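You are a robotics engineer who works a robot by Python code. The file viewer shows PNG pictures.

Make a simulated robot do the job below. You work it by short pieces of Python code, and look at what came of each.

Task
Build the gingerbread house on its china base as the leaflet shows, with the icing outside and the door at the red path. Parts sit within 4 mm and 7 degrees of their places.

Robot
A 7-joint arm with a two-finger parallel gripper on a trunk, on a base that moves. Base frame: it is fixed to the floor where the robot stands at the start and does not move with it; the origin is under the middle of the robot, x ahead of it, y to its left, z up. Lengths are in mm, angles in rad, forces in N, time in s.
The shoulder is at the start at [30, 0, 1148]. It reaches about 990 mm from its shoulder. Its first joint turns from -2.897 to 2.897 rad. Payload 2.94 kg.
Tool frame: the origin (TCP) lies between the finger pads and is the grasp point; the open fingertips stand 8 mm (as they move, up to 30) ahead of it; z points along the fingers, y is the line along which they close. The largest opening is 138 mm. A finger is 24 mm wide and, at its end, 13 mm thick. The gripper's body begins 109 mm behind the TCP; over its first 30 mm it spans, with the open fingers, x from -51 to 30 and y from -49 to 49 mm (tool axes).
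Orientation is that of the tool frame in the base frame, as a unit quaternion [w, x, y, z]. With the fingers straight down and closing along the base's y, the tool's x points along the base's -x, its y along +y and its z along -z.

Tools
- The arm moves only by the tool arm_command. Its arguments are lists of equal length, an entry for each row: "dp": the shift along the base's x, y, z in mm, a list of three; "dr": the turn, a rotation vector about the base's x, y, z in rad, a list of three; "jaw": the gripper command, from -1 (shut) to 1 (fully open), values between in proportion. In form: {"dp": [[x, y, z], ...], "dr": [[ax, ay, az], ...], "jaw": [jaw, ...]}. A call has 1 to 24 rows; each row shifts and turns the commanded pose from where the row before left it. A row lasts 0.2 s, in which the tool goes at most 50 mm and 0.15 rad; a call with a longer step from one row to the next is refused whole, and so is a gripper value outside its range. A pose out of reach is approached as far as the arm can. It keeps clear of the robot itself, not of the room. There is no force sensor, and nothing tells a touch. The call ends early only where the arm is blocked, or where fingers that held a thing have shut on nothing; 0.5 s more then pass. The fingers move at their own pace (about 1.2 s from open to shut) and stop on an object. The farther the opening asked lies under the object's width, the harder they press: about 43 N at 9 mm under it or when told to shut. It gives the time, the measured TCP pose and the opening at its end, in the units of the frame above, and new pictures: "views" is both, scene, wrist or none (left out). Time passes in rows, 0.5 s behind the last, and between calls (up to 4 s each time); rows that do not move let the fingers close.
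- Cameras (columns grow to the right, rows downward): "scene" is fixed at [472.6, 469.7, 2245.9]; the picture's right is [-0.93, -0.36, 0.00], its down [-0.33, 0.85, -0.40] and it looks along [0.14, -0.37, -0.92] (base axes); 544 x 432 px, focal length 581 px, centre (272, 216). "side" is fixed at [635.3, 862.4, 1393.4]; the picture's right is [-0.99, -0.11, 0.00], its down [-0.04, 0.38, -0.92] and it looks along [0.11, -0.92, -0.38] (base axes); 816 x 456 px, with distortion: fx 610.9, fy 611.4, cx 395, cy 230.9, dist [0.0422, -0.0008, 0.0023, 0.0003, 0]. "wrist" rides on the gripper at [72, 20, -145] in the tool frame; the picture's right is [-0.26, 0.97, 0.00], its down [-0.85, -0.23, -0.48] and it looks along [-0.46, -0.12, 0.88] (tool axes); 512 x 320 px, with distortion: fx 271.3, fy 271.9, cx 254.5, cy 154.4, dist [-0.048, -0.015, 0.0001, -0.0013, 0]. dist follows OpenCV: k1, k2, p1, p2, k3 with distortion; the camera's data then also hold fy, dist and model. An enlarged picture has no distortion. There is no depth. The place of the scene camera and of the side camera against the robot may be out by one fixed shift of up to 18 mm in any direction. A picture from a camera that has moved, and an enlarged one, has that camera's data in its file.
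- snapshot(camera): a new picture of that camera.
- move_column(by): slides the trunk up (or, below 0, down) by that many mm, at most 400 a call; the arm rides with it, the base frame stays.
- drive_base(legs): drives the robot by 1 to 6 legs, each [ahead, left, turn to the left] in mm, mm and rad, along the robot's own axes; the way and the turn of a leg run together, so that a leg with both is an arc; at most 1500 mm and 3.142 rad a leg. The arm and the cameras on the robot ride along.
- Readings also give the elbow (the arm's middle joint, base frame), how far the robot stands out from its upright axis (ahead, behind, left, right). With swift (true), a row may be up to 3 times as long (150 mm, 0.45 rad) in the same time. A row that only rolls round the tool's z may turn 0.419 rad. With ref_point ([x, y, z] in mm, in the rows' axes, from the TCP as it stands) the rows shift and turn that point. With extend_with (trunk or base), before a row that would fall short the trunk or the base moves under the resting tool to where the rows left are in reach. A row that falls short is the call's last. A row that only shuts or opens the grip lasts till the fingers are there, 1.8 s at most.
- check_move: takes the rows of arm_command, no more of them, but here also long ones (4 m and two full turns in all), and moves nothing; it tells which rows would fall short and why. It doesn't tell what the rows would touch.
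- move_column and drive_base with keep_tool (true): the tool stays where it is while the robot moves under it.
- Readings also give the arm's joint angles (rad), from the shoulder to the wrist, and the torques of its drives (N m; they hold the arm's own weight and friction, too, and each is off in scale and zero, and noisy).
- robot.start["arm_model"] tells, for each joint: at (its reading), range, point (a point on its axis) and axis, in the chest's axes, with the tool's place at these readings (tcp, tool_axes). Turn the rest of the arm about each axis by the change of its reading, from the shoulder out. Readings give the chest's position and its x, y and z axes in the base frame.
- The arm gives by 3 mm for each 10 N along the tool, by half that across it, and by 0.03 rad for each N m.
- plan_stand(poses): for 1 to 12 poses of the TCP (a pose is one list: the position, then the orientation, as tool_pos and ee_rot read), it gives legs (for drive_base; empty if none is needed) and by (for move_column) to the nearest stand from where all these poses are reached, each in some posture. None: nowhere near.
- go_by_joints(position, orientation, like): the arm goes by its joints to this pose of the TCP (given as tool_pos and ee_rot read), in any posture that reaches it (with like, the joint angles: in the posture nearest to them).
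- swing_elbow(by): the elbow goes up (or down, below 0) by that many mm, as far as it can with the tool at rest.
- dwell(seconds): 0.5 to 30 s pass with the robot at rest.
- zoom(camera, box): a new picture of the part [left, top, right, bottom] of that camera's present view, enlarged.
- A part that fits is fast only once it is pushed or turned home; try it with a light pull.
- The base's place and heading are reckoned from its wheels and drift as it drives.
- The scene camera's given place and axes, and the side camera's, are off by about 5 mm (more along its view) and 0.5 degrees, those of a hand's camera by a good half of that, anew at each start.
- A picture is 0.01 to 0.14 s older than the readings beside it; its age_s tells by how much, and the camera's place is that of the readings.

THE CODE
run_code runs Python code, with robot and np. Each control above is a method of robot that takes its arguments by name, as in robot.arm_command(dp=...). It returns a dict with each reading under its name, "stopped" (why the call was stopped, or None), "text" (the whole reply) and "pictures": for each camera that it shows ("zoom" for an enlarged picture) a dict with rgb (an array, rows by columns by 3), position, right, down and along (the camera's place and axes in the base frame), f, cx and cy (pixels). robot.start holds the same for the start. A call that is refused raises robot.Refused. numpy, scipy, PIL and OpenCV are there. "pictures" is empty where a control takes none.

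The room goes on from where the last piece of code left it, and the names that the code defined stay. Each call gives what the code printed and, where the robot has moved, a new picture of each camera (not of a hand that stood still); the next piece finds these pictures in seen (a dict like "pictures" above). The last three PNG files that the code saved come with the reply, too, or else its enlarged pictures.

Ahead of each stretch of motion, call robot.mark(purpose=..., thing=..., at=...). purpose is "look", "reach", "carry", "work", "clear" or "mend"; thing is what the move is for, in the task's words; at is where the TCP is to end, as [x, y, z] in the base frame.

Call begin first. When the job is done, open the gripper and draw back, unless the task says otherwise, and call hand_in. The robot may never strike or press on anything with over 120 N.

Request:
begin()

```text
The code runs in /workdir/runs/start0.
t: 0.0
tool_pos: [236.1, -250.3, 1122.6]
ee_rot: [-0.001, 0.0, 1.0, 0.0]
opening: 138.0
joint angles: [0.497, -0.126, -0.354, 2.117, -0.047, 1.143, -0.829]
joint torques: [-0.4, -8.63, 1.01, -10.04, 0.09, -0.02, 0.03]
elbow: [10.2, -2.1, 1511.7]
trunk travel left (down, up): [-368.0, 85.0]
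robot x, y, heading: [-0.5, 1.5, 0.004]
stands out: [287.0, 283.0, 283.0, 344.0]
chest position: [-0.1, -0.6, 1148.3]
chest axes: [[1.0, 0.0, 0.0], [0.0, 1.0, 0.0], [0.0, 0.0, 1.0]]
at 0 s; pictures: scene, wrist, side
```

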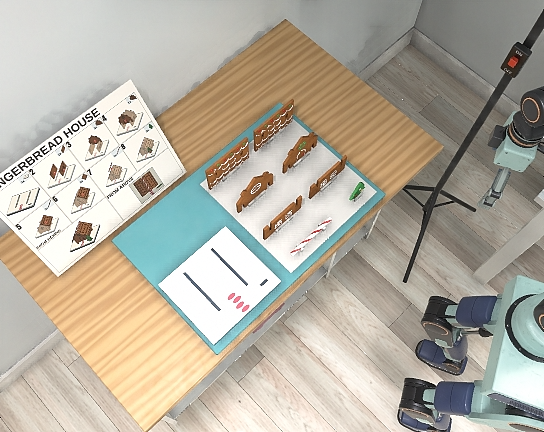

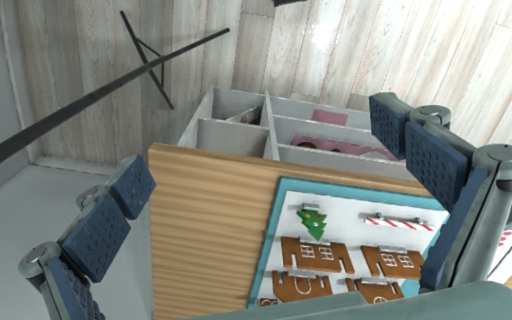

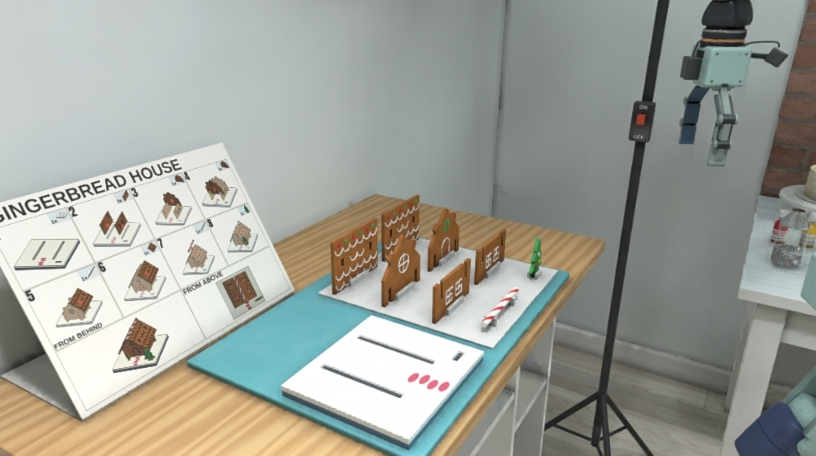

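```python
from PIL import Image
import cv2
print(robot.start.keys())
print(robot.start['arm_model'])
for k,v in robot.start['pictures'].items():
    print(k,{a:b for a,b in v.items() if a!='rgb'})
r=robot.zoom(camera='side',box=[0,130,310,430])
print({a:(b if a!='rgb' else b.shape) for a,b in r['pictures']['zoom'].items()})
r=robot.zoom(camera='scene',box=[0,70,200,285])
print({a:(b if a!='rgb' else b.shape) for a,b in r['pictures']['zoom'].items()})
```

```text
dict_keys(['stopped', 'text', 't', 'tool_pos', 'ee_rot', 'opening', 'joint angles', 'joint torques', 'elbow', 'trunk travel left (down, up)', 'robot x, y, heading', 'stands out', 'chest position', 'chest axes', 'pictures', 'arm_model'])
{'at': [0.49794, -0.12636, -0.3543, 2.11691, -0.048, 1.14337, -0.82973], 'range': [[-2.86234, 2.86234], [-1.46608, 2.05949], [-2.56563, 2.56563], [0.03491, 2.56563], [-2.86234, 2.86234], [-2.00713, 2.00713], [-3.00197, 3.00197]], 'point': [[30.0, 0.0, -140.0], [30.0, 0.0, 0.0], [18.0, 6.5, 107.1], [12.4, -4.0, 361.2], [89.6, -90.7, 345.9], [235.9, -250.5, 247.3], [235.9, -250.5, 177.3]], 'axis': [[0.0, 0.0, -1.0], [0.4775, 0.8786, 0.0], [-0.1107, 0.0602, 0.992], [0.7503, 0.6597, 0.0437], [0.6145, -0.6714, -0.4143], [0.7377, 0.6751, 0.0001], [0.0003, -0.0002, -1.0]], 'slides': [False, False, False, False, False, False, False], 'tcp': [235.9, -250.6, -24.7], 'tool_axes': [[-1.0, -0.0001, -0.0003], [-0.0001, 1.0, -0.0002], [0.0003, -0.0002, -1.0]]}
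scene {'position': array([ 472.6,  469.7, 2245.9]), 'right': array([-0.9325, -0.3613,  0.    ]), 'down': array([-0.331 ,  0.8544, -0.4005]), 'along': array([ 0.1447, -0.3734, -0.9163]), 'f': 581.4, 'cx': 272.0, 'cy': 216.0, 'age_s': 0.043}
wrist {'position': array([ 163.2, -230.3, 1267.8]), 'right': array([0.2619, 0.9651, 0.0012]), 'down': array([ 0.8482, -0.2307,  0.4768]), 'along': array([ 0.4604, -0.1239, -0.879 ]), 'f': 271.3, 'cx': 254.5, 'cy': 154.4, 'fy': 271.9, 'dist': array([-0.048 , -0.015 ,  0.0001, -0.0013,  0.    ]), 'model': 'radial', 'age_s': 0.032}
side {'position': array([ 635.3,  862.4, 1393.4]), 'right': array([-0.9934, -0.1147,  0.    ]), 'down': array([-0.0437,  0.3788, -0.9244]), 'along': array([ 0.106 , -0.9183, -0.3813]), 'f': 610.9, 'cx': 395.0, 'cy': 230.9, 'fy': 611.4, 'dist': array([ 0.0422, -0.0008,  0.0023,  0.0003,  0.    ]), 'model': 'radial', 'age_s': 0.031}
{'position': array([ 635.3,  862.4, 1393.4]), 'right': array([-0.9934, -0.1147,  0.    ]), 'down': array([-0.0437,  0.3788, -0.9244]), 'along': array([ 0.106 , -0.9183, -0.3813]), 'f': 927.1, 'cx': 632.5, 'cy': 152.9, 'age_s': 0.031, 'rgb': (453, 816, 3)}
{'position': array([ 472.6,  469.7, 2245.9]), 'right': array([-0.9325, -0.3613,  0.    ]), 'down': array([-0.331 ,  0.8544, -0.4005]), 'along': array([ 0.1447, -0.3734, -0.9163]), 'f': 1168.3, 'cx': 546.5, 'cy': 293.4, 'age_s': 0.043, 'rgb': (432, 544, 3)}
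at 0 s; pictures: 002_zoom.png, 003_zoom.png
```

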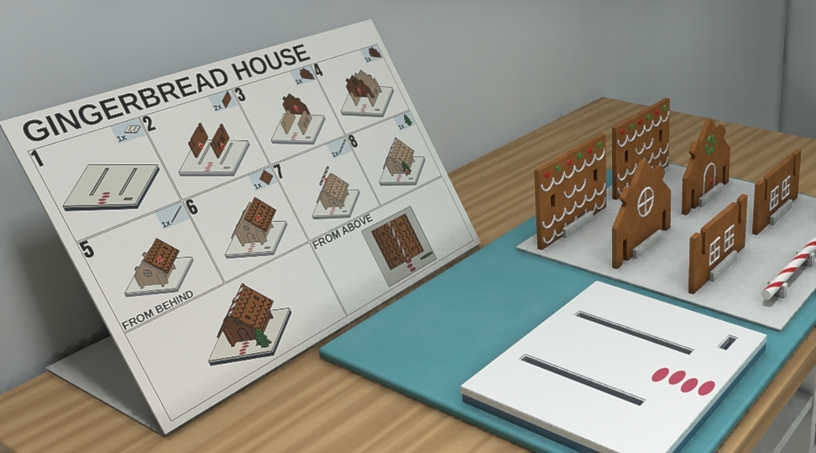

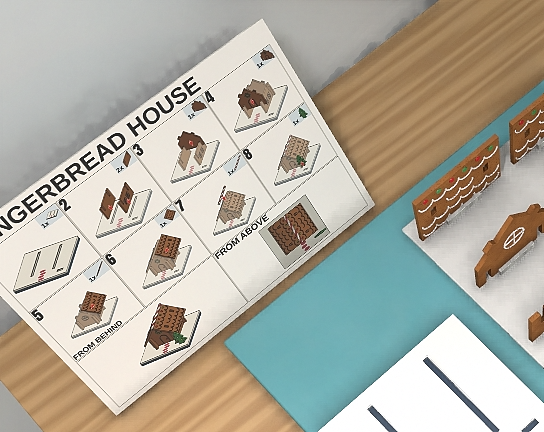

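```python
def Z(cam,box):
    return robot.zoom(camera=cam,box=[float(b) for b in box])['pictures']['zoom']
def Zc(cam,cx,cy,z=6):
    W,H={'scene':(544,432),'side':(816,456),'wrist':(512,320)}[cam]
    w=W/z;h=H/z
    l=min(max(cx-w/2,0),W-w); t=min(max(cy-h/2,0),H-h)
    return Z(cam,[l,t,l+w,t+h])
def sv(im,name,s=1):
    if isinstance(im,dict): im=im['rgb']
    im=np.ascontiguousarray(im)
    if s!=1: im=cv2.resize(im,None,fx=s,fy=s,interpolation=cv2.INTER_CUBIC)
    Image.fromarray(im).save(name)
a=Zc('side',80,238);b=Zc('side',190,200);c=Zc('side',110,290)
sv(a,'a.png',1.7);sv(b,'b.png',1.7);sv(c,'c.png',1.7)
```

```text
at 0 s; pictures: a.png, b.png, c.png
```

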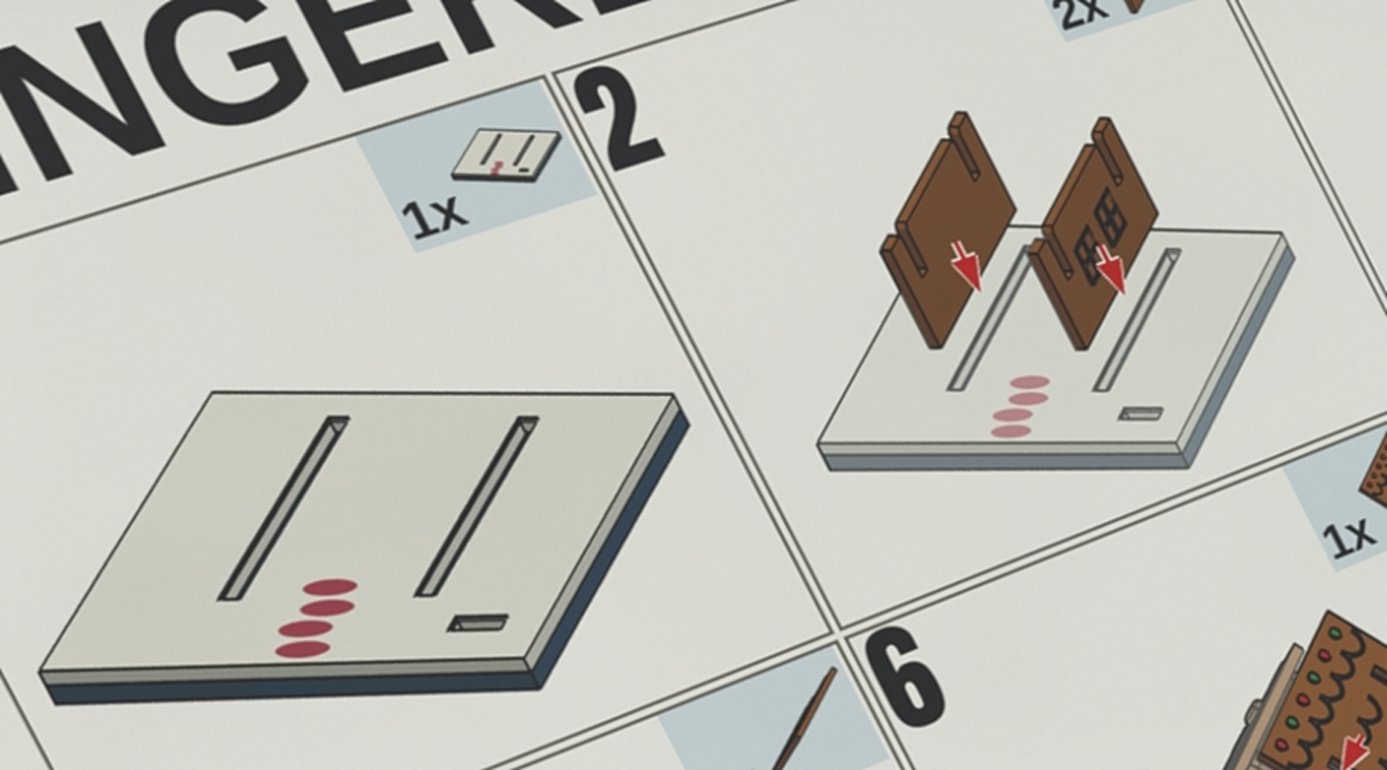

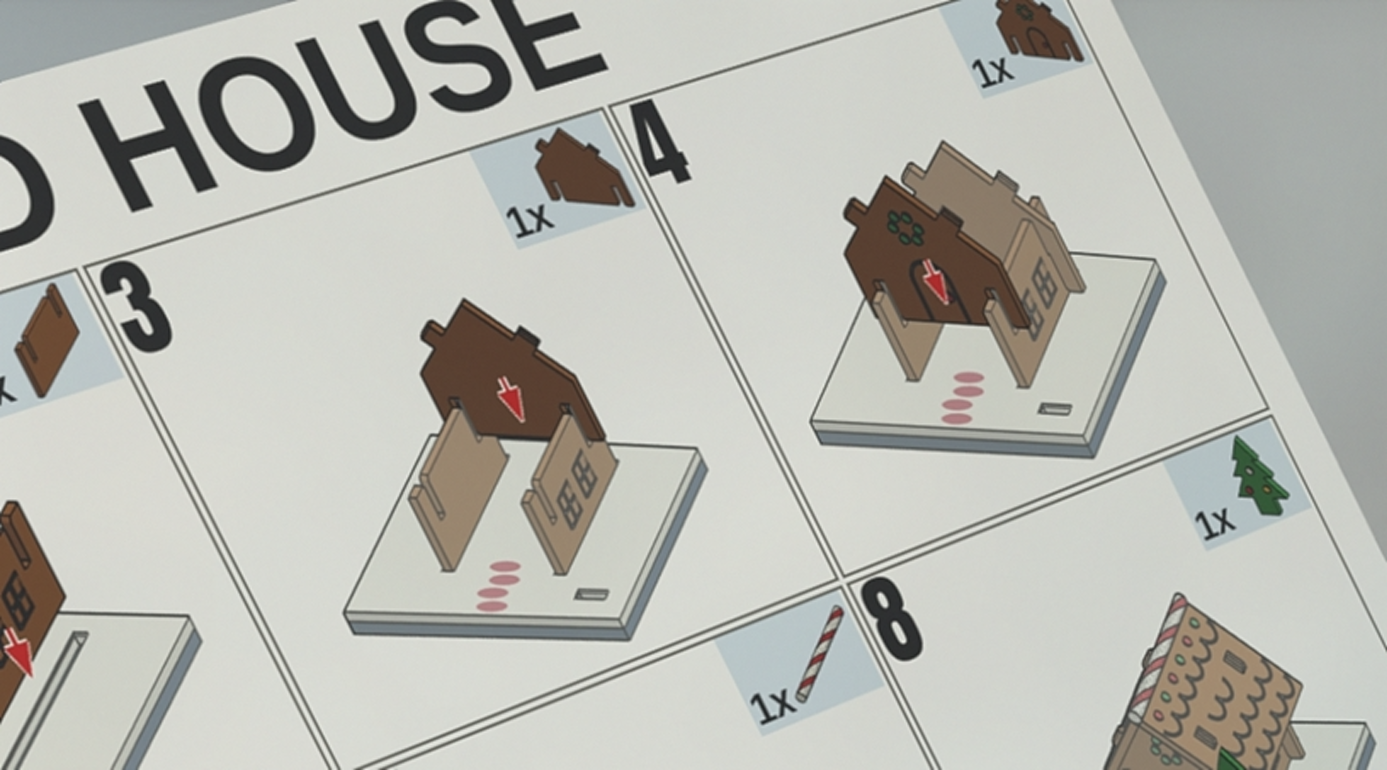

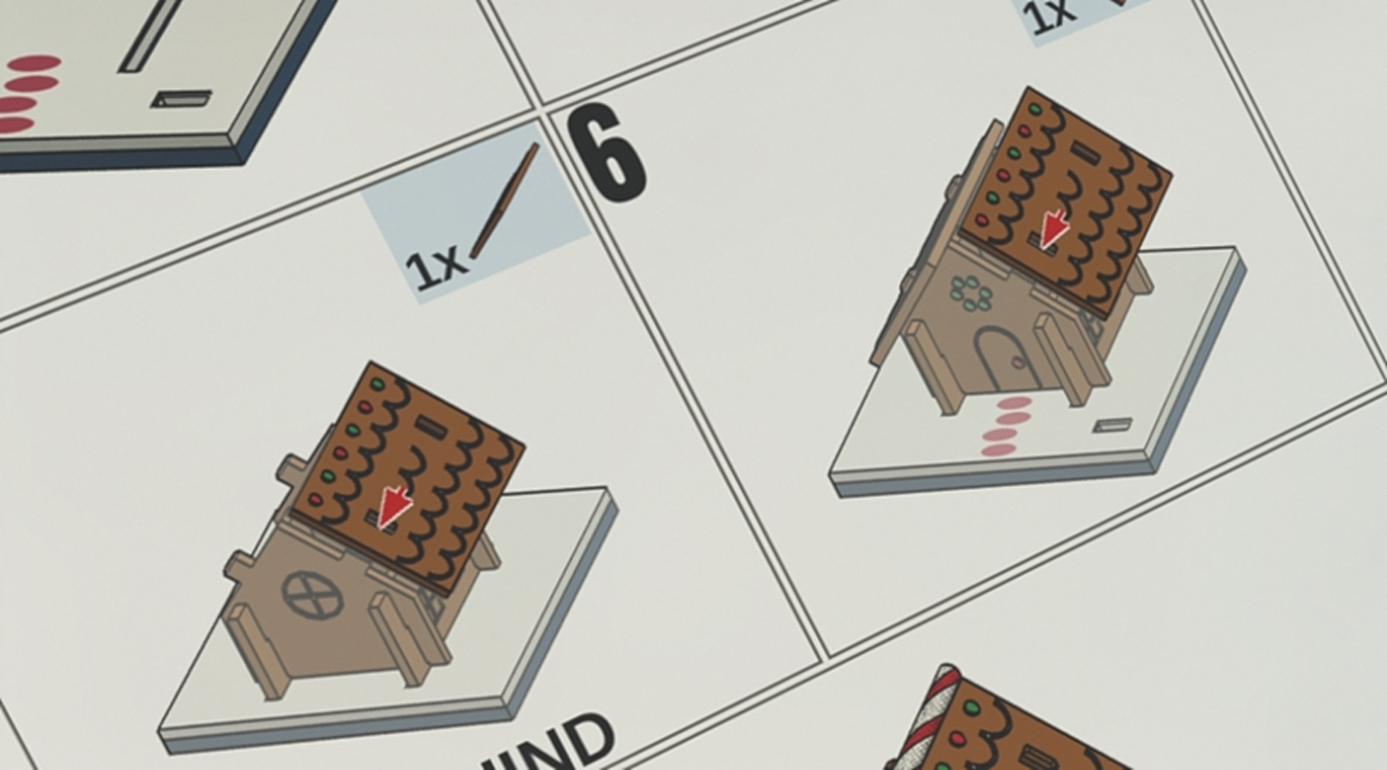

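```python
a=Zc('side',215,245);b=Zc('side',235,293);c=Zc('side',140,345)
sv(a,'a.png',1.7);sv(b,'b.png',1.7);sv(c,'c.png',1.7)
```

```text
at 0 s; pictures: a.png, b.png, c.png
```

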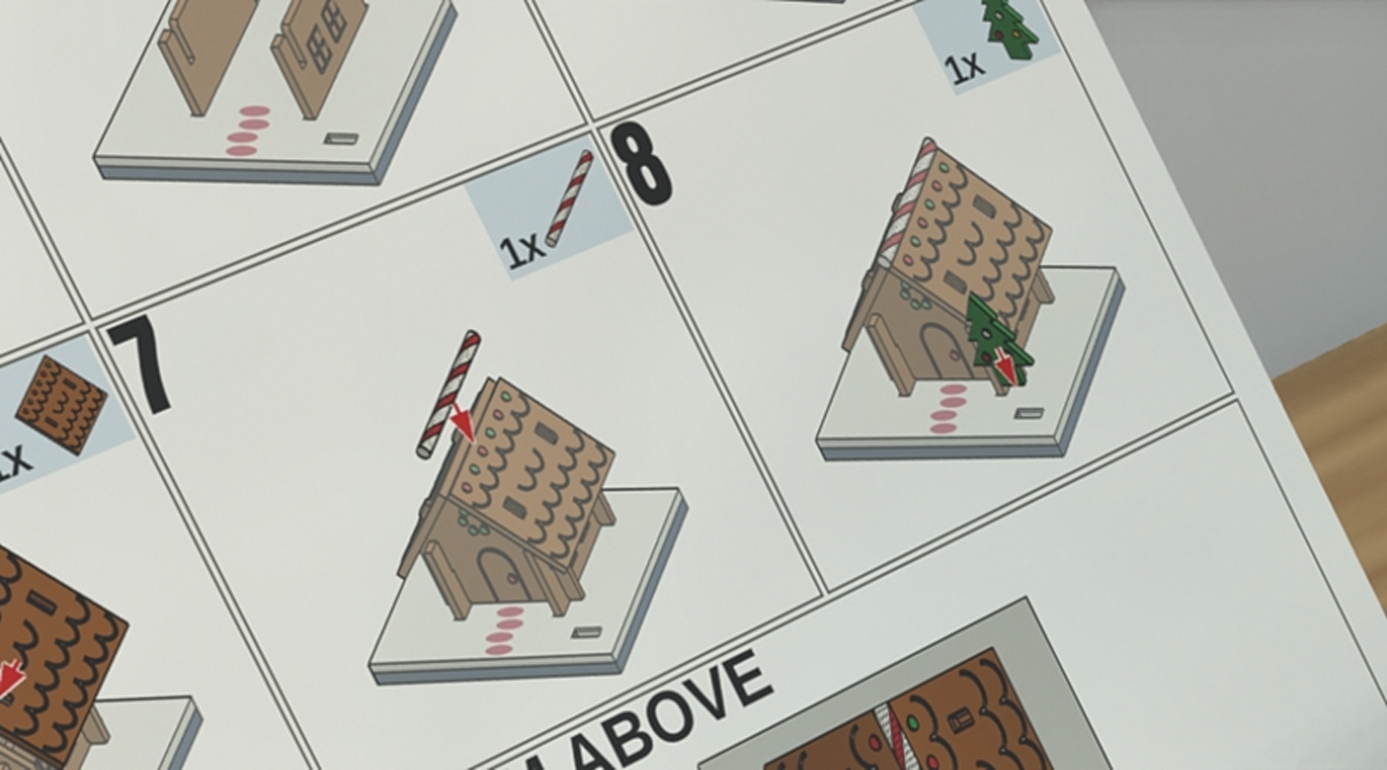

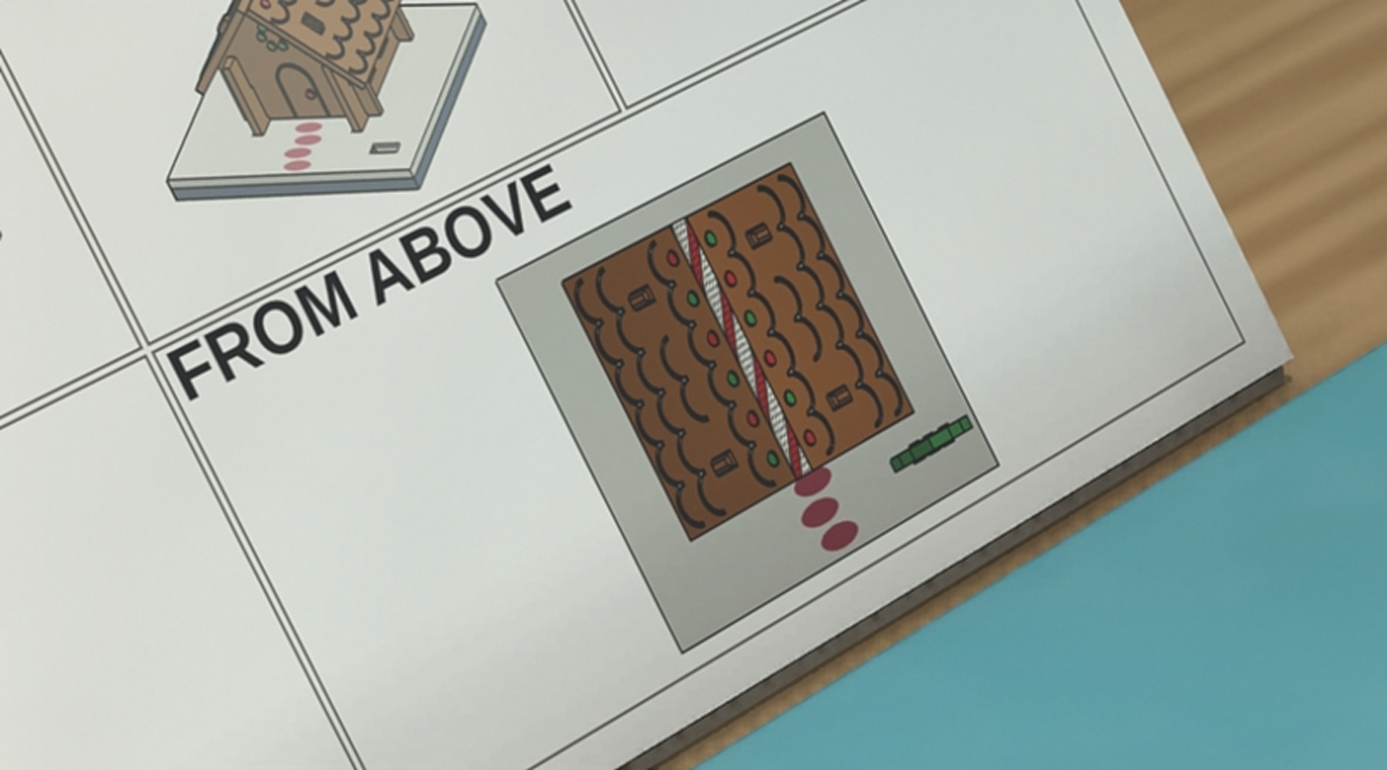

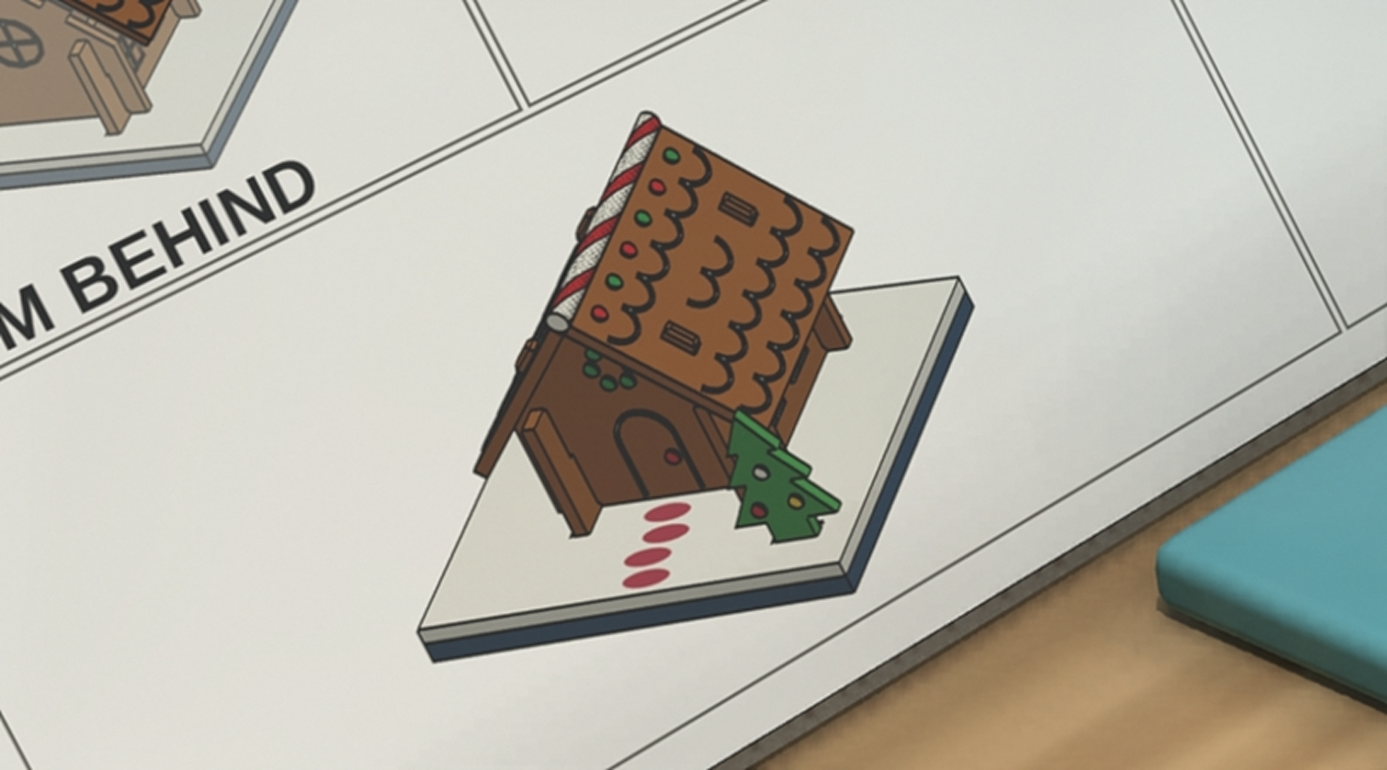

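```python
a=Zc('side',440,270,3);b=Zc('scene',290,190,2.5);c=Zc('scene',222,286,3.2)
sv(a,'a.png',1.7);sv(b,'b.png',2.2);sv(c,'c.png',2.2)
```

```text
at 0 s; pictures: a.png, b.png, c.png
```

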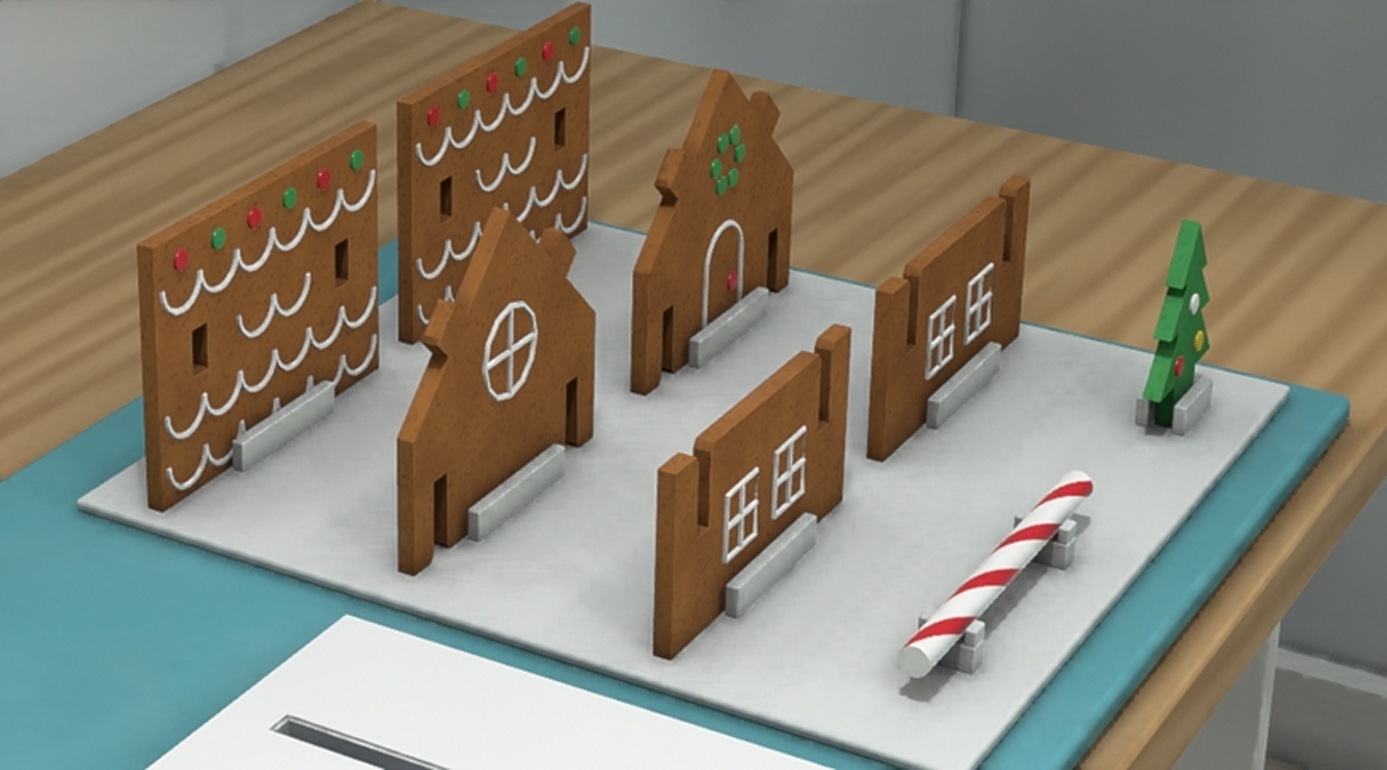

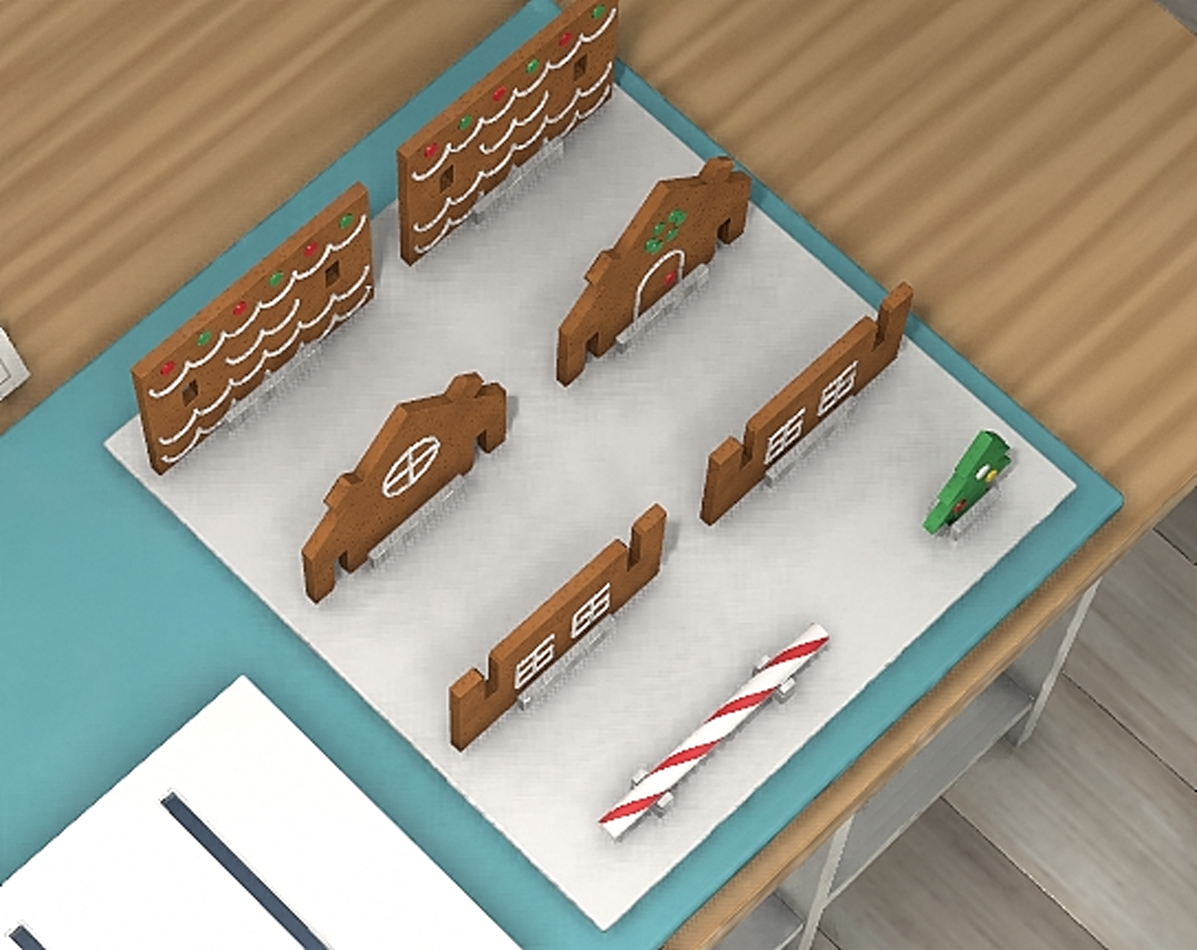

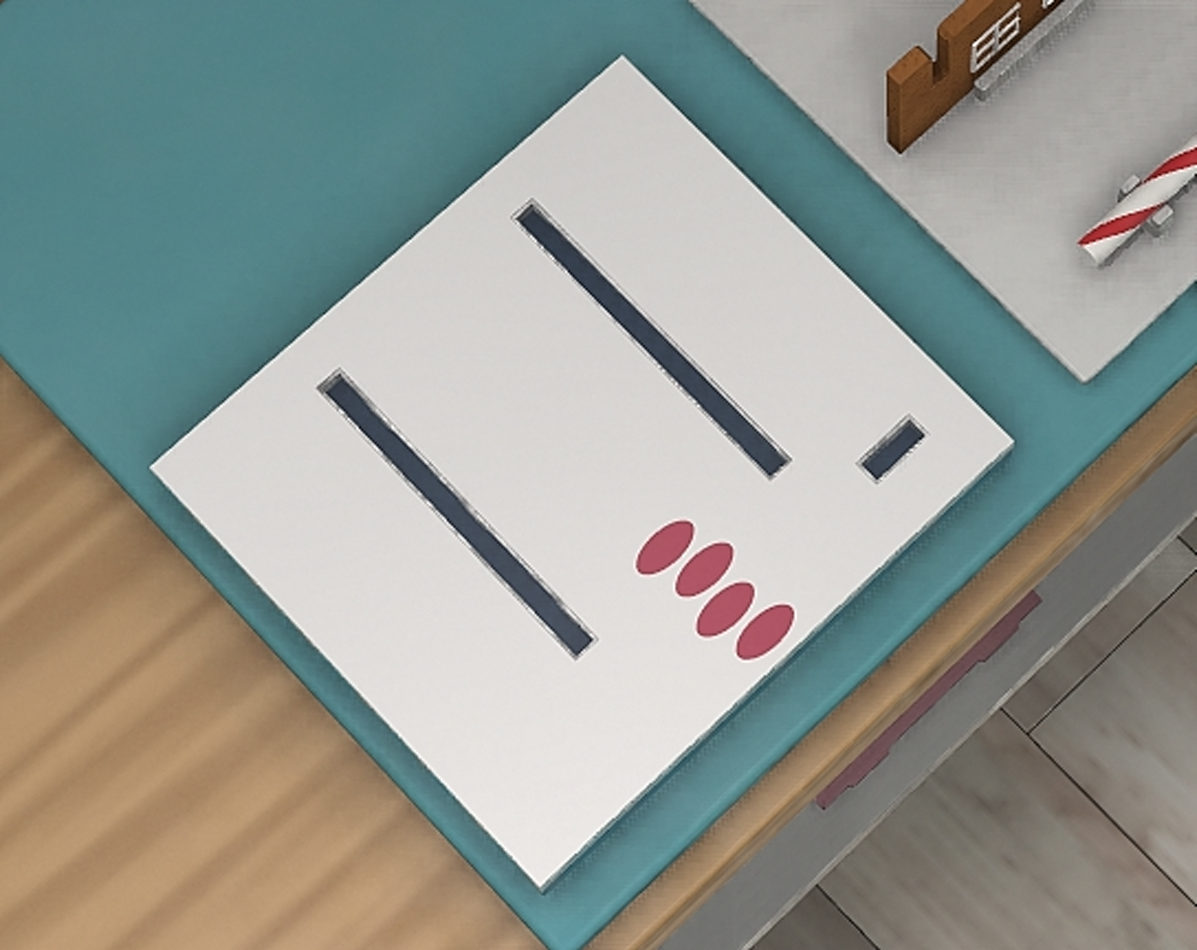

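```python
from scipy.spatial.transform import Rotation as Rot
from scipy.optimize import least_squares
import pickle
np.set_printoptions(precision=3,suppress=True,linewidth=170)
SZ={'scene':(544,432),'side':(816,456),'wrist':(512,320)}
K0={k:(v['f'],v['cx'],v['cy']) for k,v in robot.start['pictures'].items()}
r=robot.zoom(camera='wrist',box=[256,160,512,320])
print(r['text'])
p=r['pictures']['zoom'];print({a:(b if a!='rgb' else b.shape) for a,b in p.items()})
sv(p,'a.png',2.5)
for cam,c in [('scene',(200,280)),('scene',(300,180)),('side',(400,380)),('side',(500,280)),('wrist',(300,250))]:
    p=Zc(cam,*c);print(cam,c,{a:(b if a!='rgb' else b.shape) for a,b in p.items()})
sv(p,'b.png',2)
```

```text
1.75 times; it has an f, cx and cy of its own
{'position': array([ 163.2, -230.3, 1267.8]), 'right': array([0.262, 0.965, 0.001]), 'down': array([ 0.848, -0.231,  0.477]), 'along': array([ 0.46 , -0.124, -0.879]), 'f': 474.0, 'cx': -2.7, 'cy': -9.7, 'age_s': 0.032, 'rgb': (320, 512, 3)}
scene (200, 280) {'position': array([ 472.6,  469.7, 2245.9]), 'right': array([-0.932, -0.361,  0.   ]), 'down': array([-0.331,  0.854, -0.401]), 'along': array([ 0.145, -0.373, -0.916]), 'f': 3488.6, 'cx': 704.0, 'cy': -168.0, 'age_s': 0.043, 'rgb': (432, 544, 3)}
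scene (300, 180) {'position': array([ 472.6,  469.7, 2245.9]), 'right': array([-0.932, -0.361,  0.   ]), 'down': array([-0.331,  0.854, -0.401]), 'along': array([ 0.145, -0.373, -0.916]), 'f': 3488.6, 'cx': 104.0, 'cy': 432.0, 'age_s': 0.043, 'rgb': (432, 544, 3)}
side (400, 380) {'position': array([ 635.3,  862.4, 1393.4]), 'right': array([-0.993, -0.115,  0.   ]), 'down': array([-0.044,  0.379, -0.924]), 'along': array([ 0.106, -0.918, -0.381]), 'f': 3674.8, 'cx': 378.0, 'cy': -665.5, 'age_s': 0.031, 'rgb': (453, 816, 3)}
side (500, 280) {'position': array([ 635.3,  862.4, 1393.4]), 'right': array([-0.993, -0.115,  0.   ]), 'down': array([-0.044,  0.379, -0.924]), 'along': array([ 0.106, -0.918, -0.381]), 'f': 3639.8, 'cx': -215.7, 'cy': -65.1, 'age_s': 0.031, 'rgb': (453, 816, 3)}
wrist (300, 250) {'position': array([ 163.2, -230.3, 1267.8]), 'right': array([0.262, 0.965, 0.001]), 'down': array([ 0.848, -0.231,  0.477]), 'along': array([ 0.46 , -0.124, -0.879]), 'f': 1572.6, 'cx': -13.0, 'cy': -400.1, 'age_s': 0.032, 'rgb': (320, 512, 3)}
at 0 s; pictures: a.png, b.png
```

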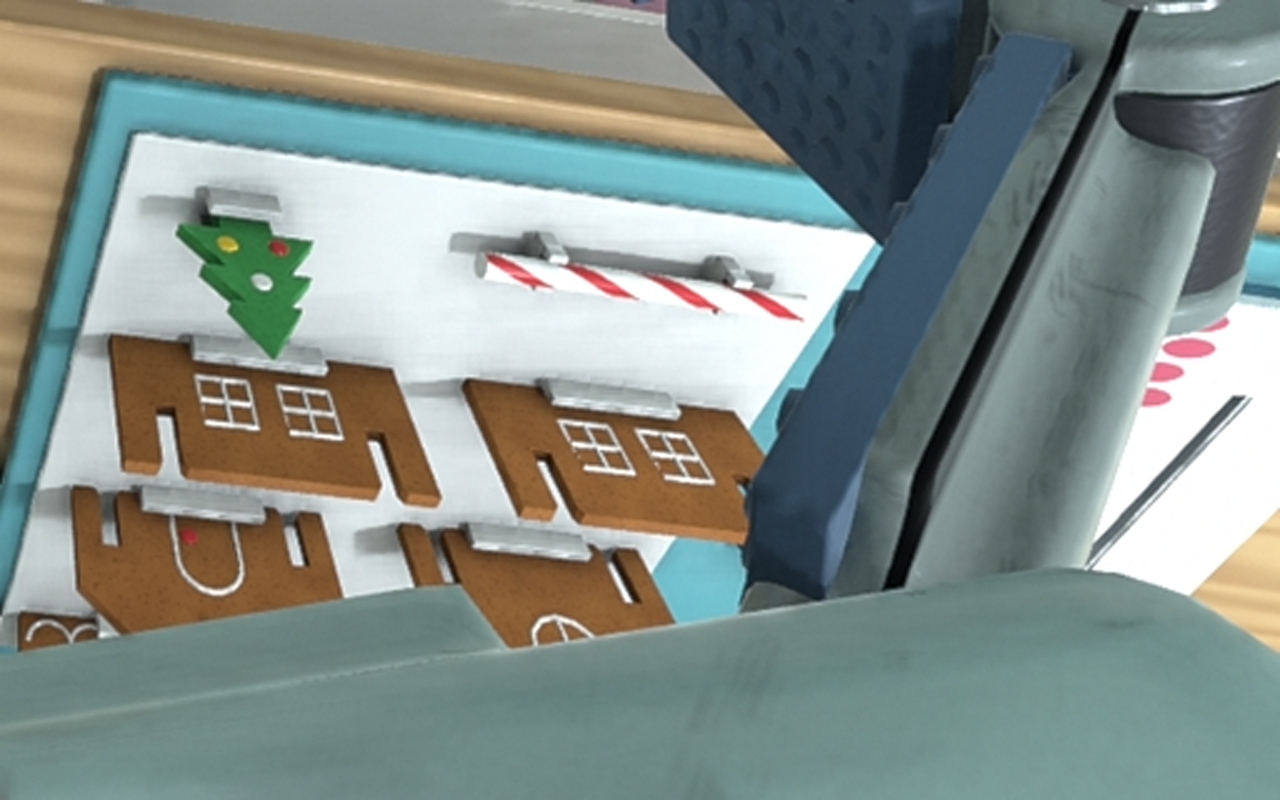

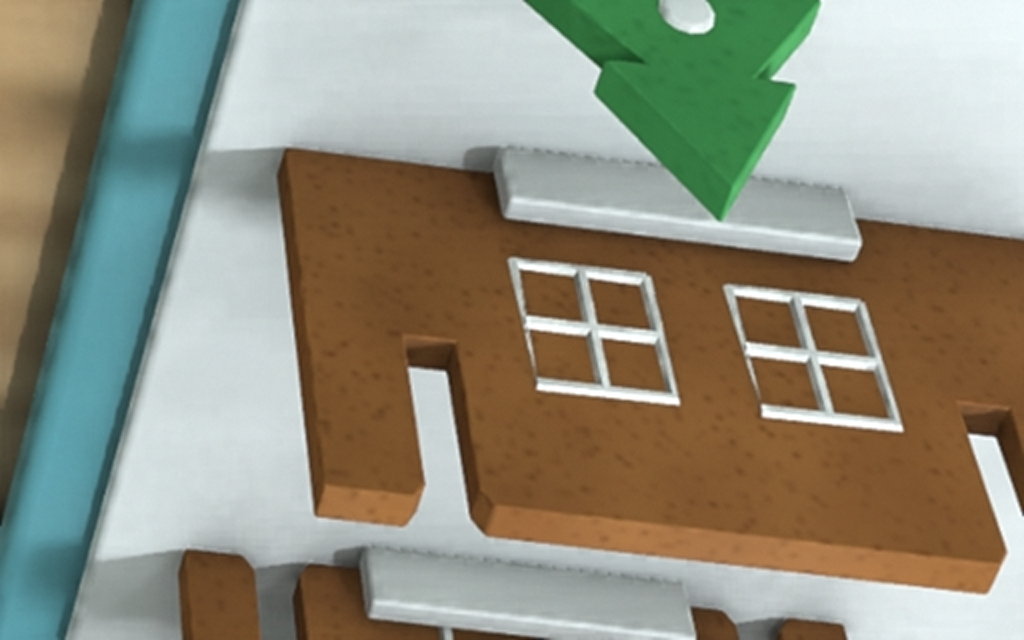

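```python
def orth(p):
    R=np.array([p['right'],p['down'],p['along']],float).T
    U,_,Vt=np.linalg.svd(R);return U@Vt
def mosaic(cam,box,z=6,ov=0.12):
    W,H=SZ[cam];f0,cx0,cy0=K0[cam];w=W/z;h=H/z
    l,t,r_,b=box
    nx=max(1,int(np.ceil((r_-l-w)/(w*(1-ov))))+1);ny=max(1,int(np.ceil((b-t-h)/(h*(1-ov))))+1)
    xs=np.linspace(l+w/2,r_-w/2,nx) if nx>1 else [(l+r_)/2]
    ys=np.linspace(t+h/2,b-h/2,ny) if ny>1 else [(t+b)/2]
    tiles=[Zc(cam,x,y,z) for y in ys for x in xs]
    F=f0*z
    x0=min(-p['cx']/p['f'] for p in tiles);x1=max((p['rgb'].shape[1]-p['cx'])/p['f'] for p in tiles)
    y0=min(-p['cy']/p['f'] for p in tiles);y1=max((p['rgb'].shape[0]-p['cy'])/p['f'] for p in tiles)
    CX=-x0*F;CY=-y0*F;Wd=int((x1-x0)*F);Hd=int((y1-y0)*F)
    acc=np.zeros((Hd,Wd,3),np.float32);wt=np.zeros((Hd,Wd),np.float32)
    for p in tiles:
        s=F/p['f']
        M=np.array([[s,0,CX+s*(0.5-p['cx'])-0.5],[0,s,CY+s*(0.5-p['cy'])-0.5]])
        hh,ww=p['rgb'].shape[:2]
        wx=np.minimum(np.arange(ww),np.arange(ww)[::-1]);wy=np.minimum(np.arange(hh),np.arange(hh)[::-1])
        m=(np.clip((wy[:,None]-1)/30,0,1)*np.clip((wx[None]-1)/30,0,1)).astype(np.float32)
        im=cv2.warpAffine(p['rgb'].astype(np.float32),M,(Wd,Hd),flags=cv2.INTER_CUBIC,borderMode=cv2.BORDER_REPLICATE)
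        mm=cv2.warpAffine(m,M,(Wd,Hd))
        o=(mm>0.1)&(wt>0.1)
        if o.sum()>200:
            cur=acc[o]/wt[o][:,None];ok=(cur.max(1)<235)&(im[o].max(1)<235)
            if ok.sum()>100: im=im*float(cur[ok].mean()/im[o][ok].mean())
        acc+=im*mm[...,None];wt+=mm
    img=acc/np.maximum(wt,1e-6)[...,None]
    mx=np.percentile(img,99.5)
    if mx>255: img*=255/mx
    p=tiles[0]
    return dict(rgb=np.clip(img,0,255).astype(np.uint8),f=F,cx=CX,cy=CY,C=np.array(p['position'],float),R=orth(p),cam=cam)
import time
t0=time.time()
M0={}
M0['scene']=mosaic('scene',[140,85,395,360]);print(time.time()-t0)
M0['side']=mosaic('side',[265,180,580,456]);print(time.time()-t0)
M0['wrist']=mosaic('wrist',[245,170,512,320]);print(time.time()-t0)
for k,v in M0.items(): print(k,v['rgb'].shape,v['f'],v['cx'],v['cy']); sv(v,k+'.png')
```

```text
10.192823886871338
19.372793912887573
26.19984459877014
scene (1650, 1529, 3) 3488.3999999999996 791.9497261491698 786.0478651105439
side (1644, 1892, 3) 3665.3999999999996 782.0621023133139 305.23180944007913
wrist (1052, 1834, 3) 1627.8000000000002 66.59278525682917 -78.88070511874909
at 0 s; pictures: scene.png, side.png, wrist.png
```

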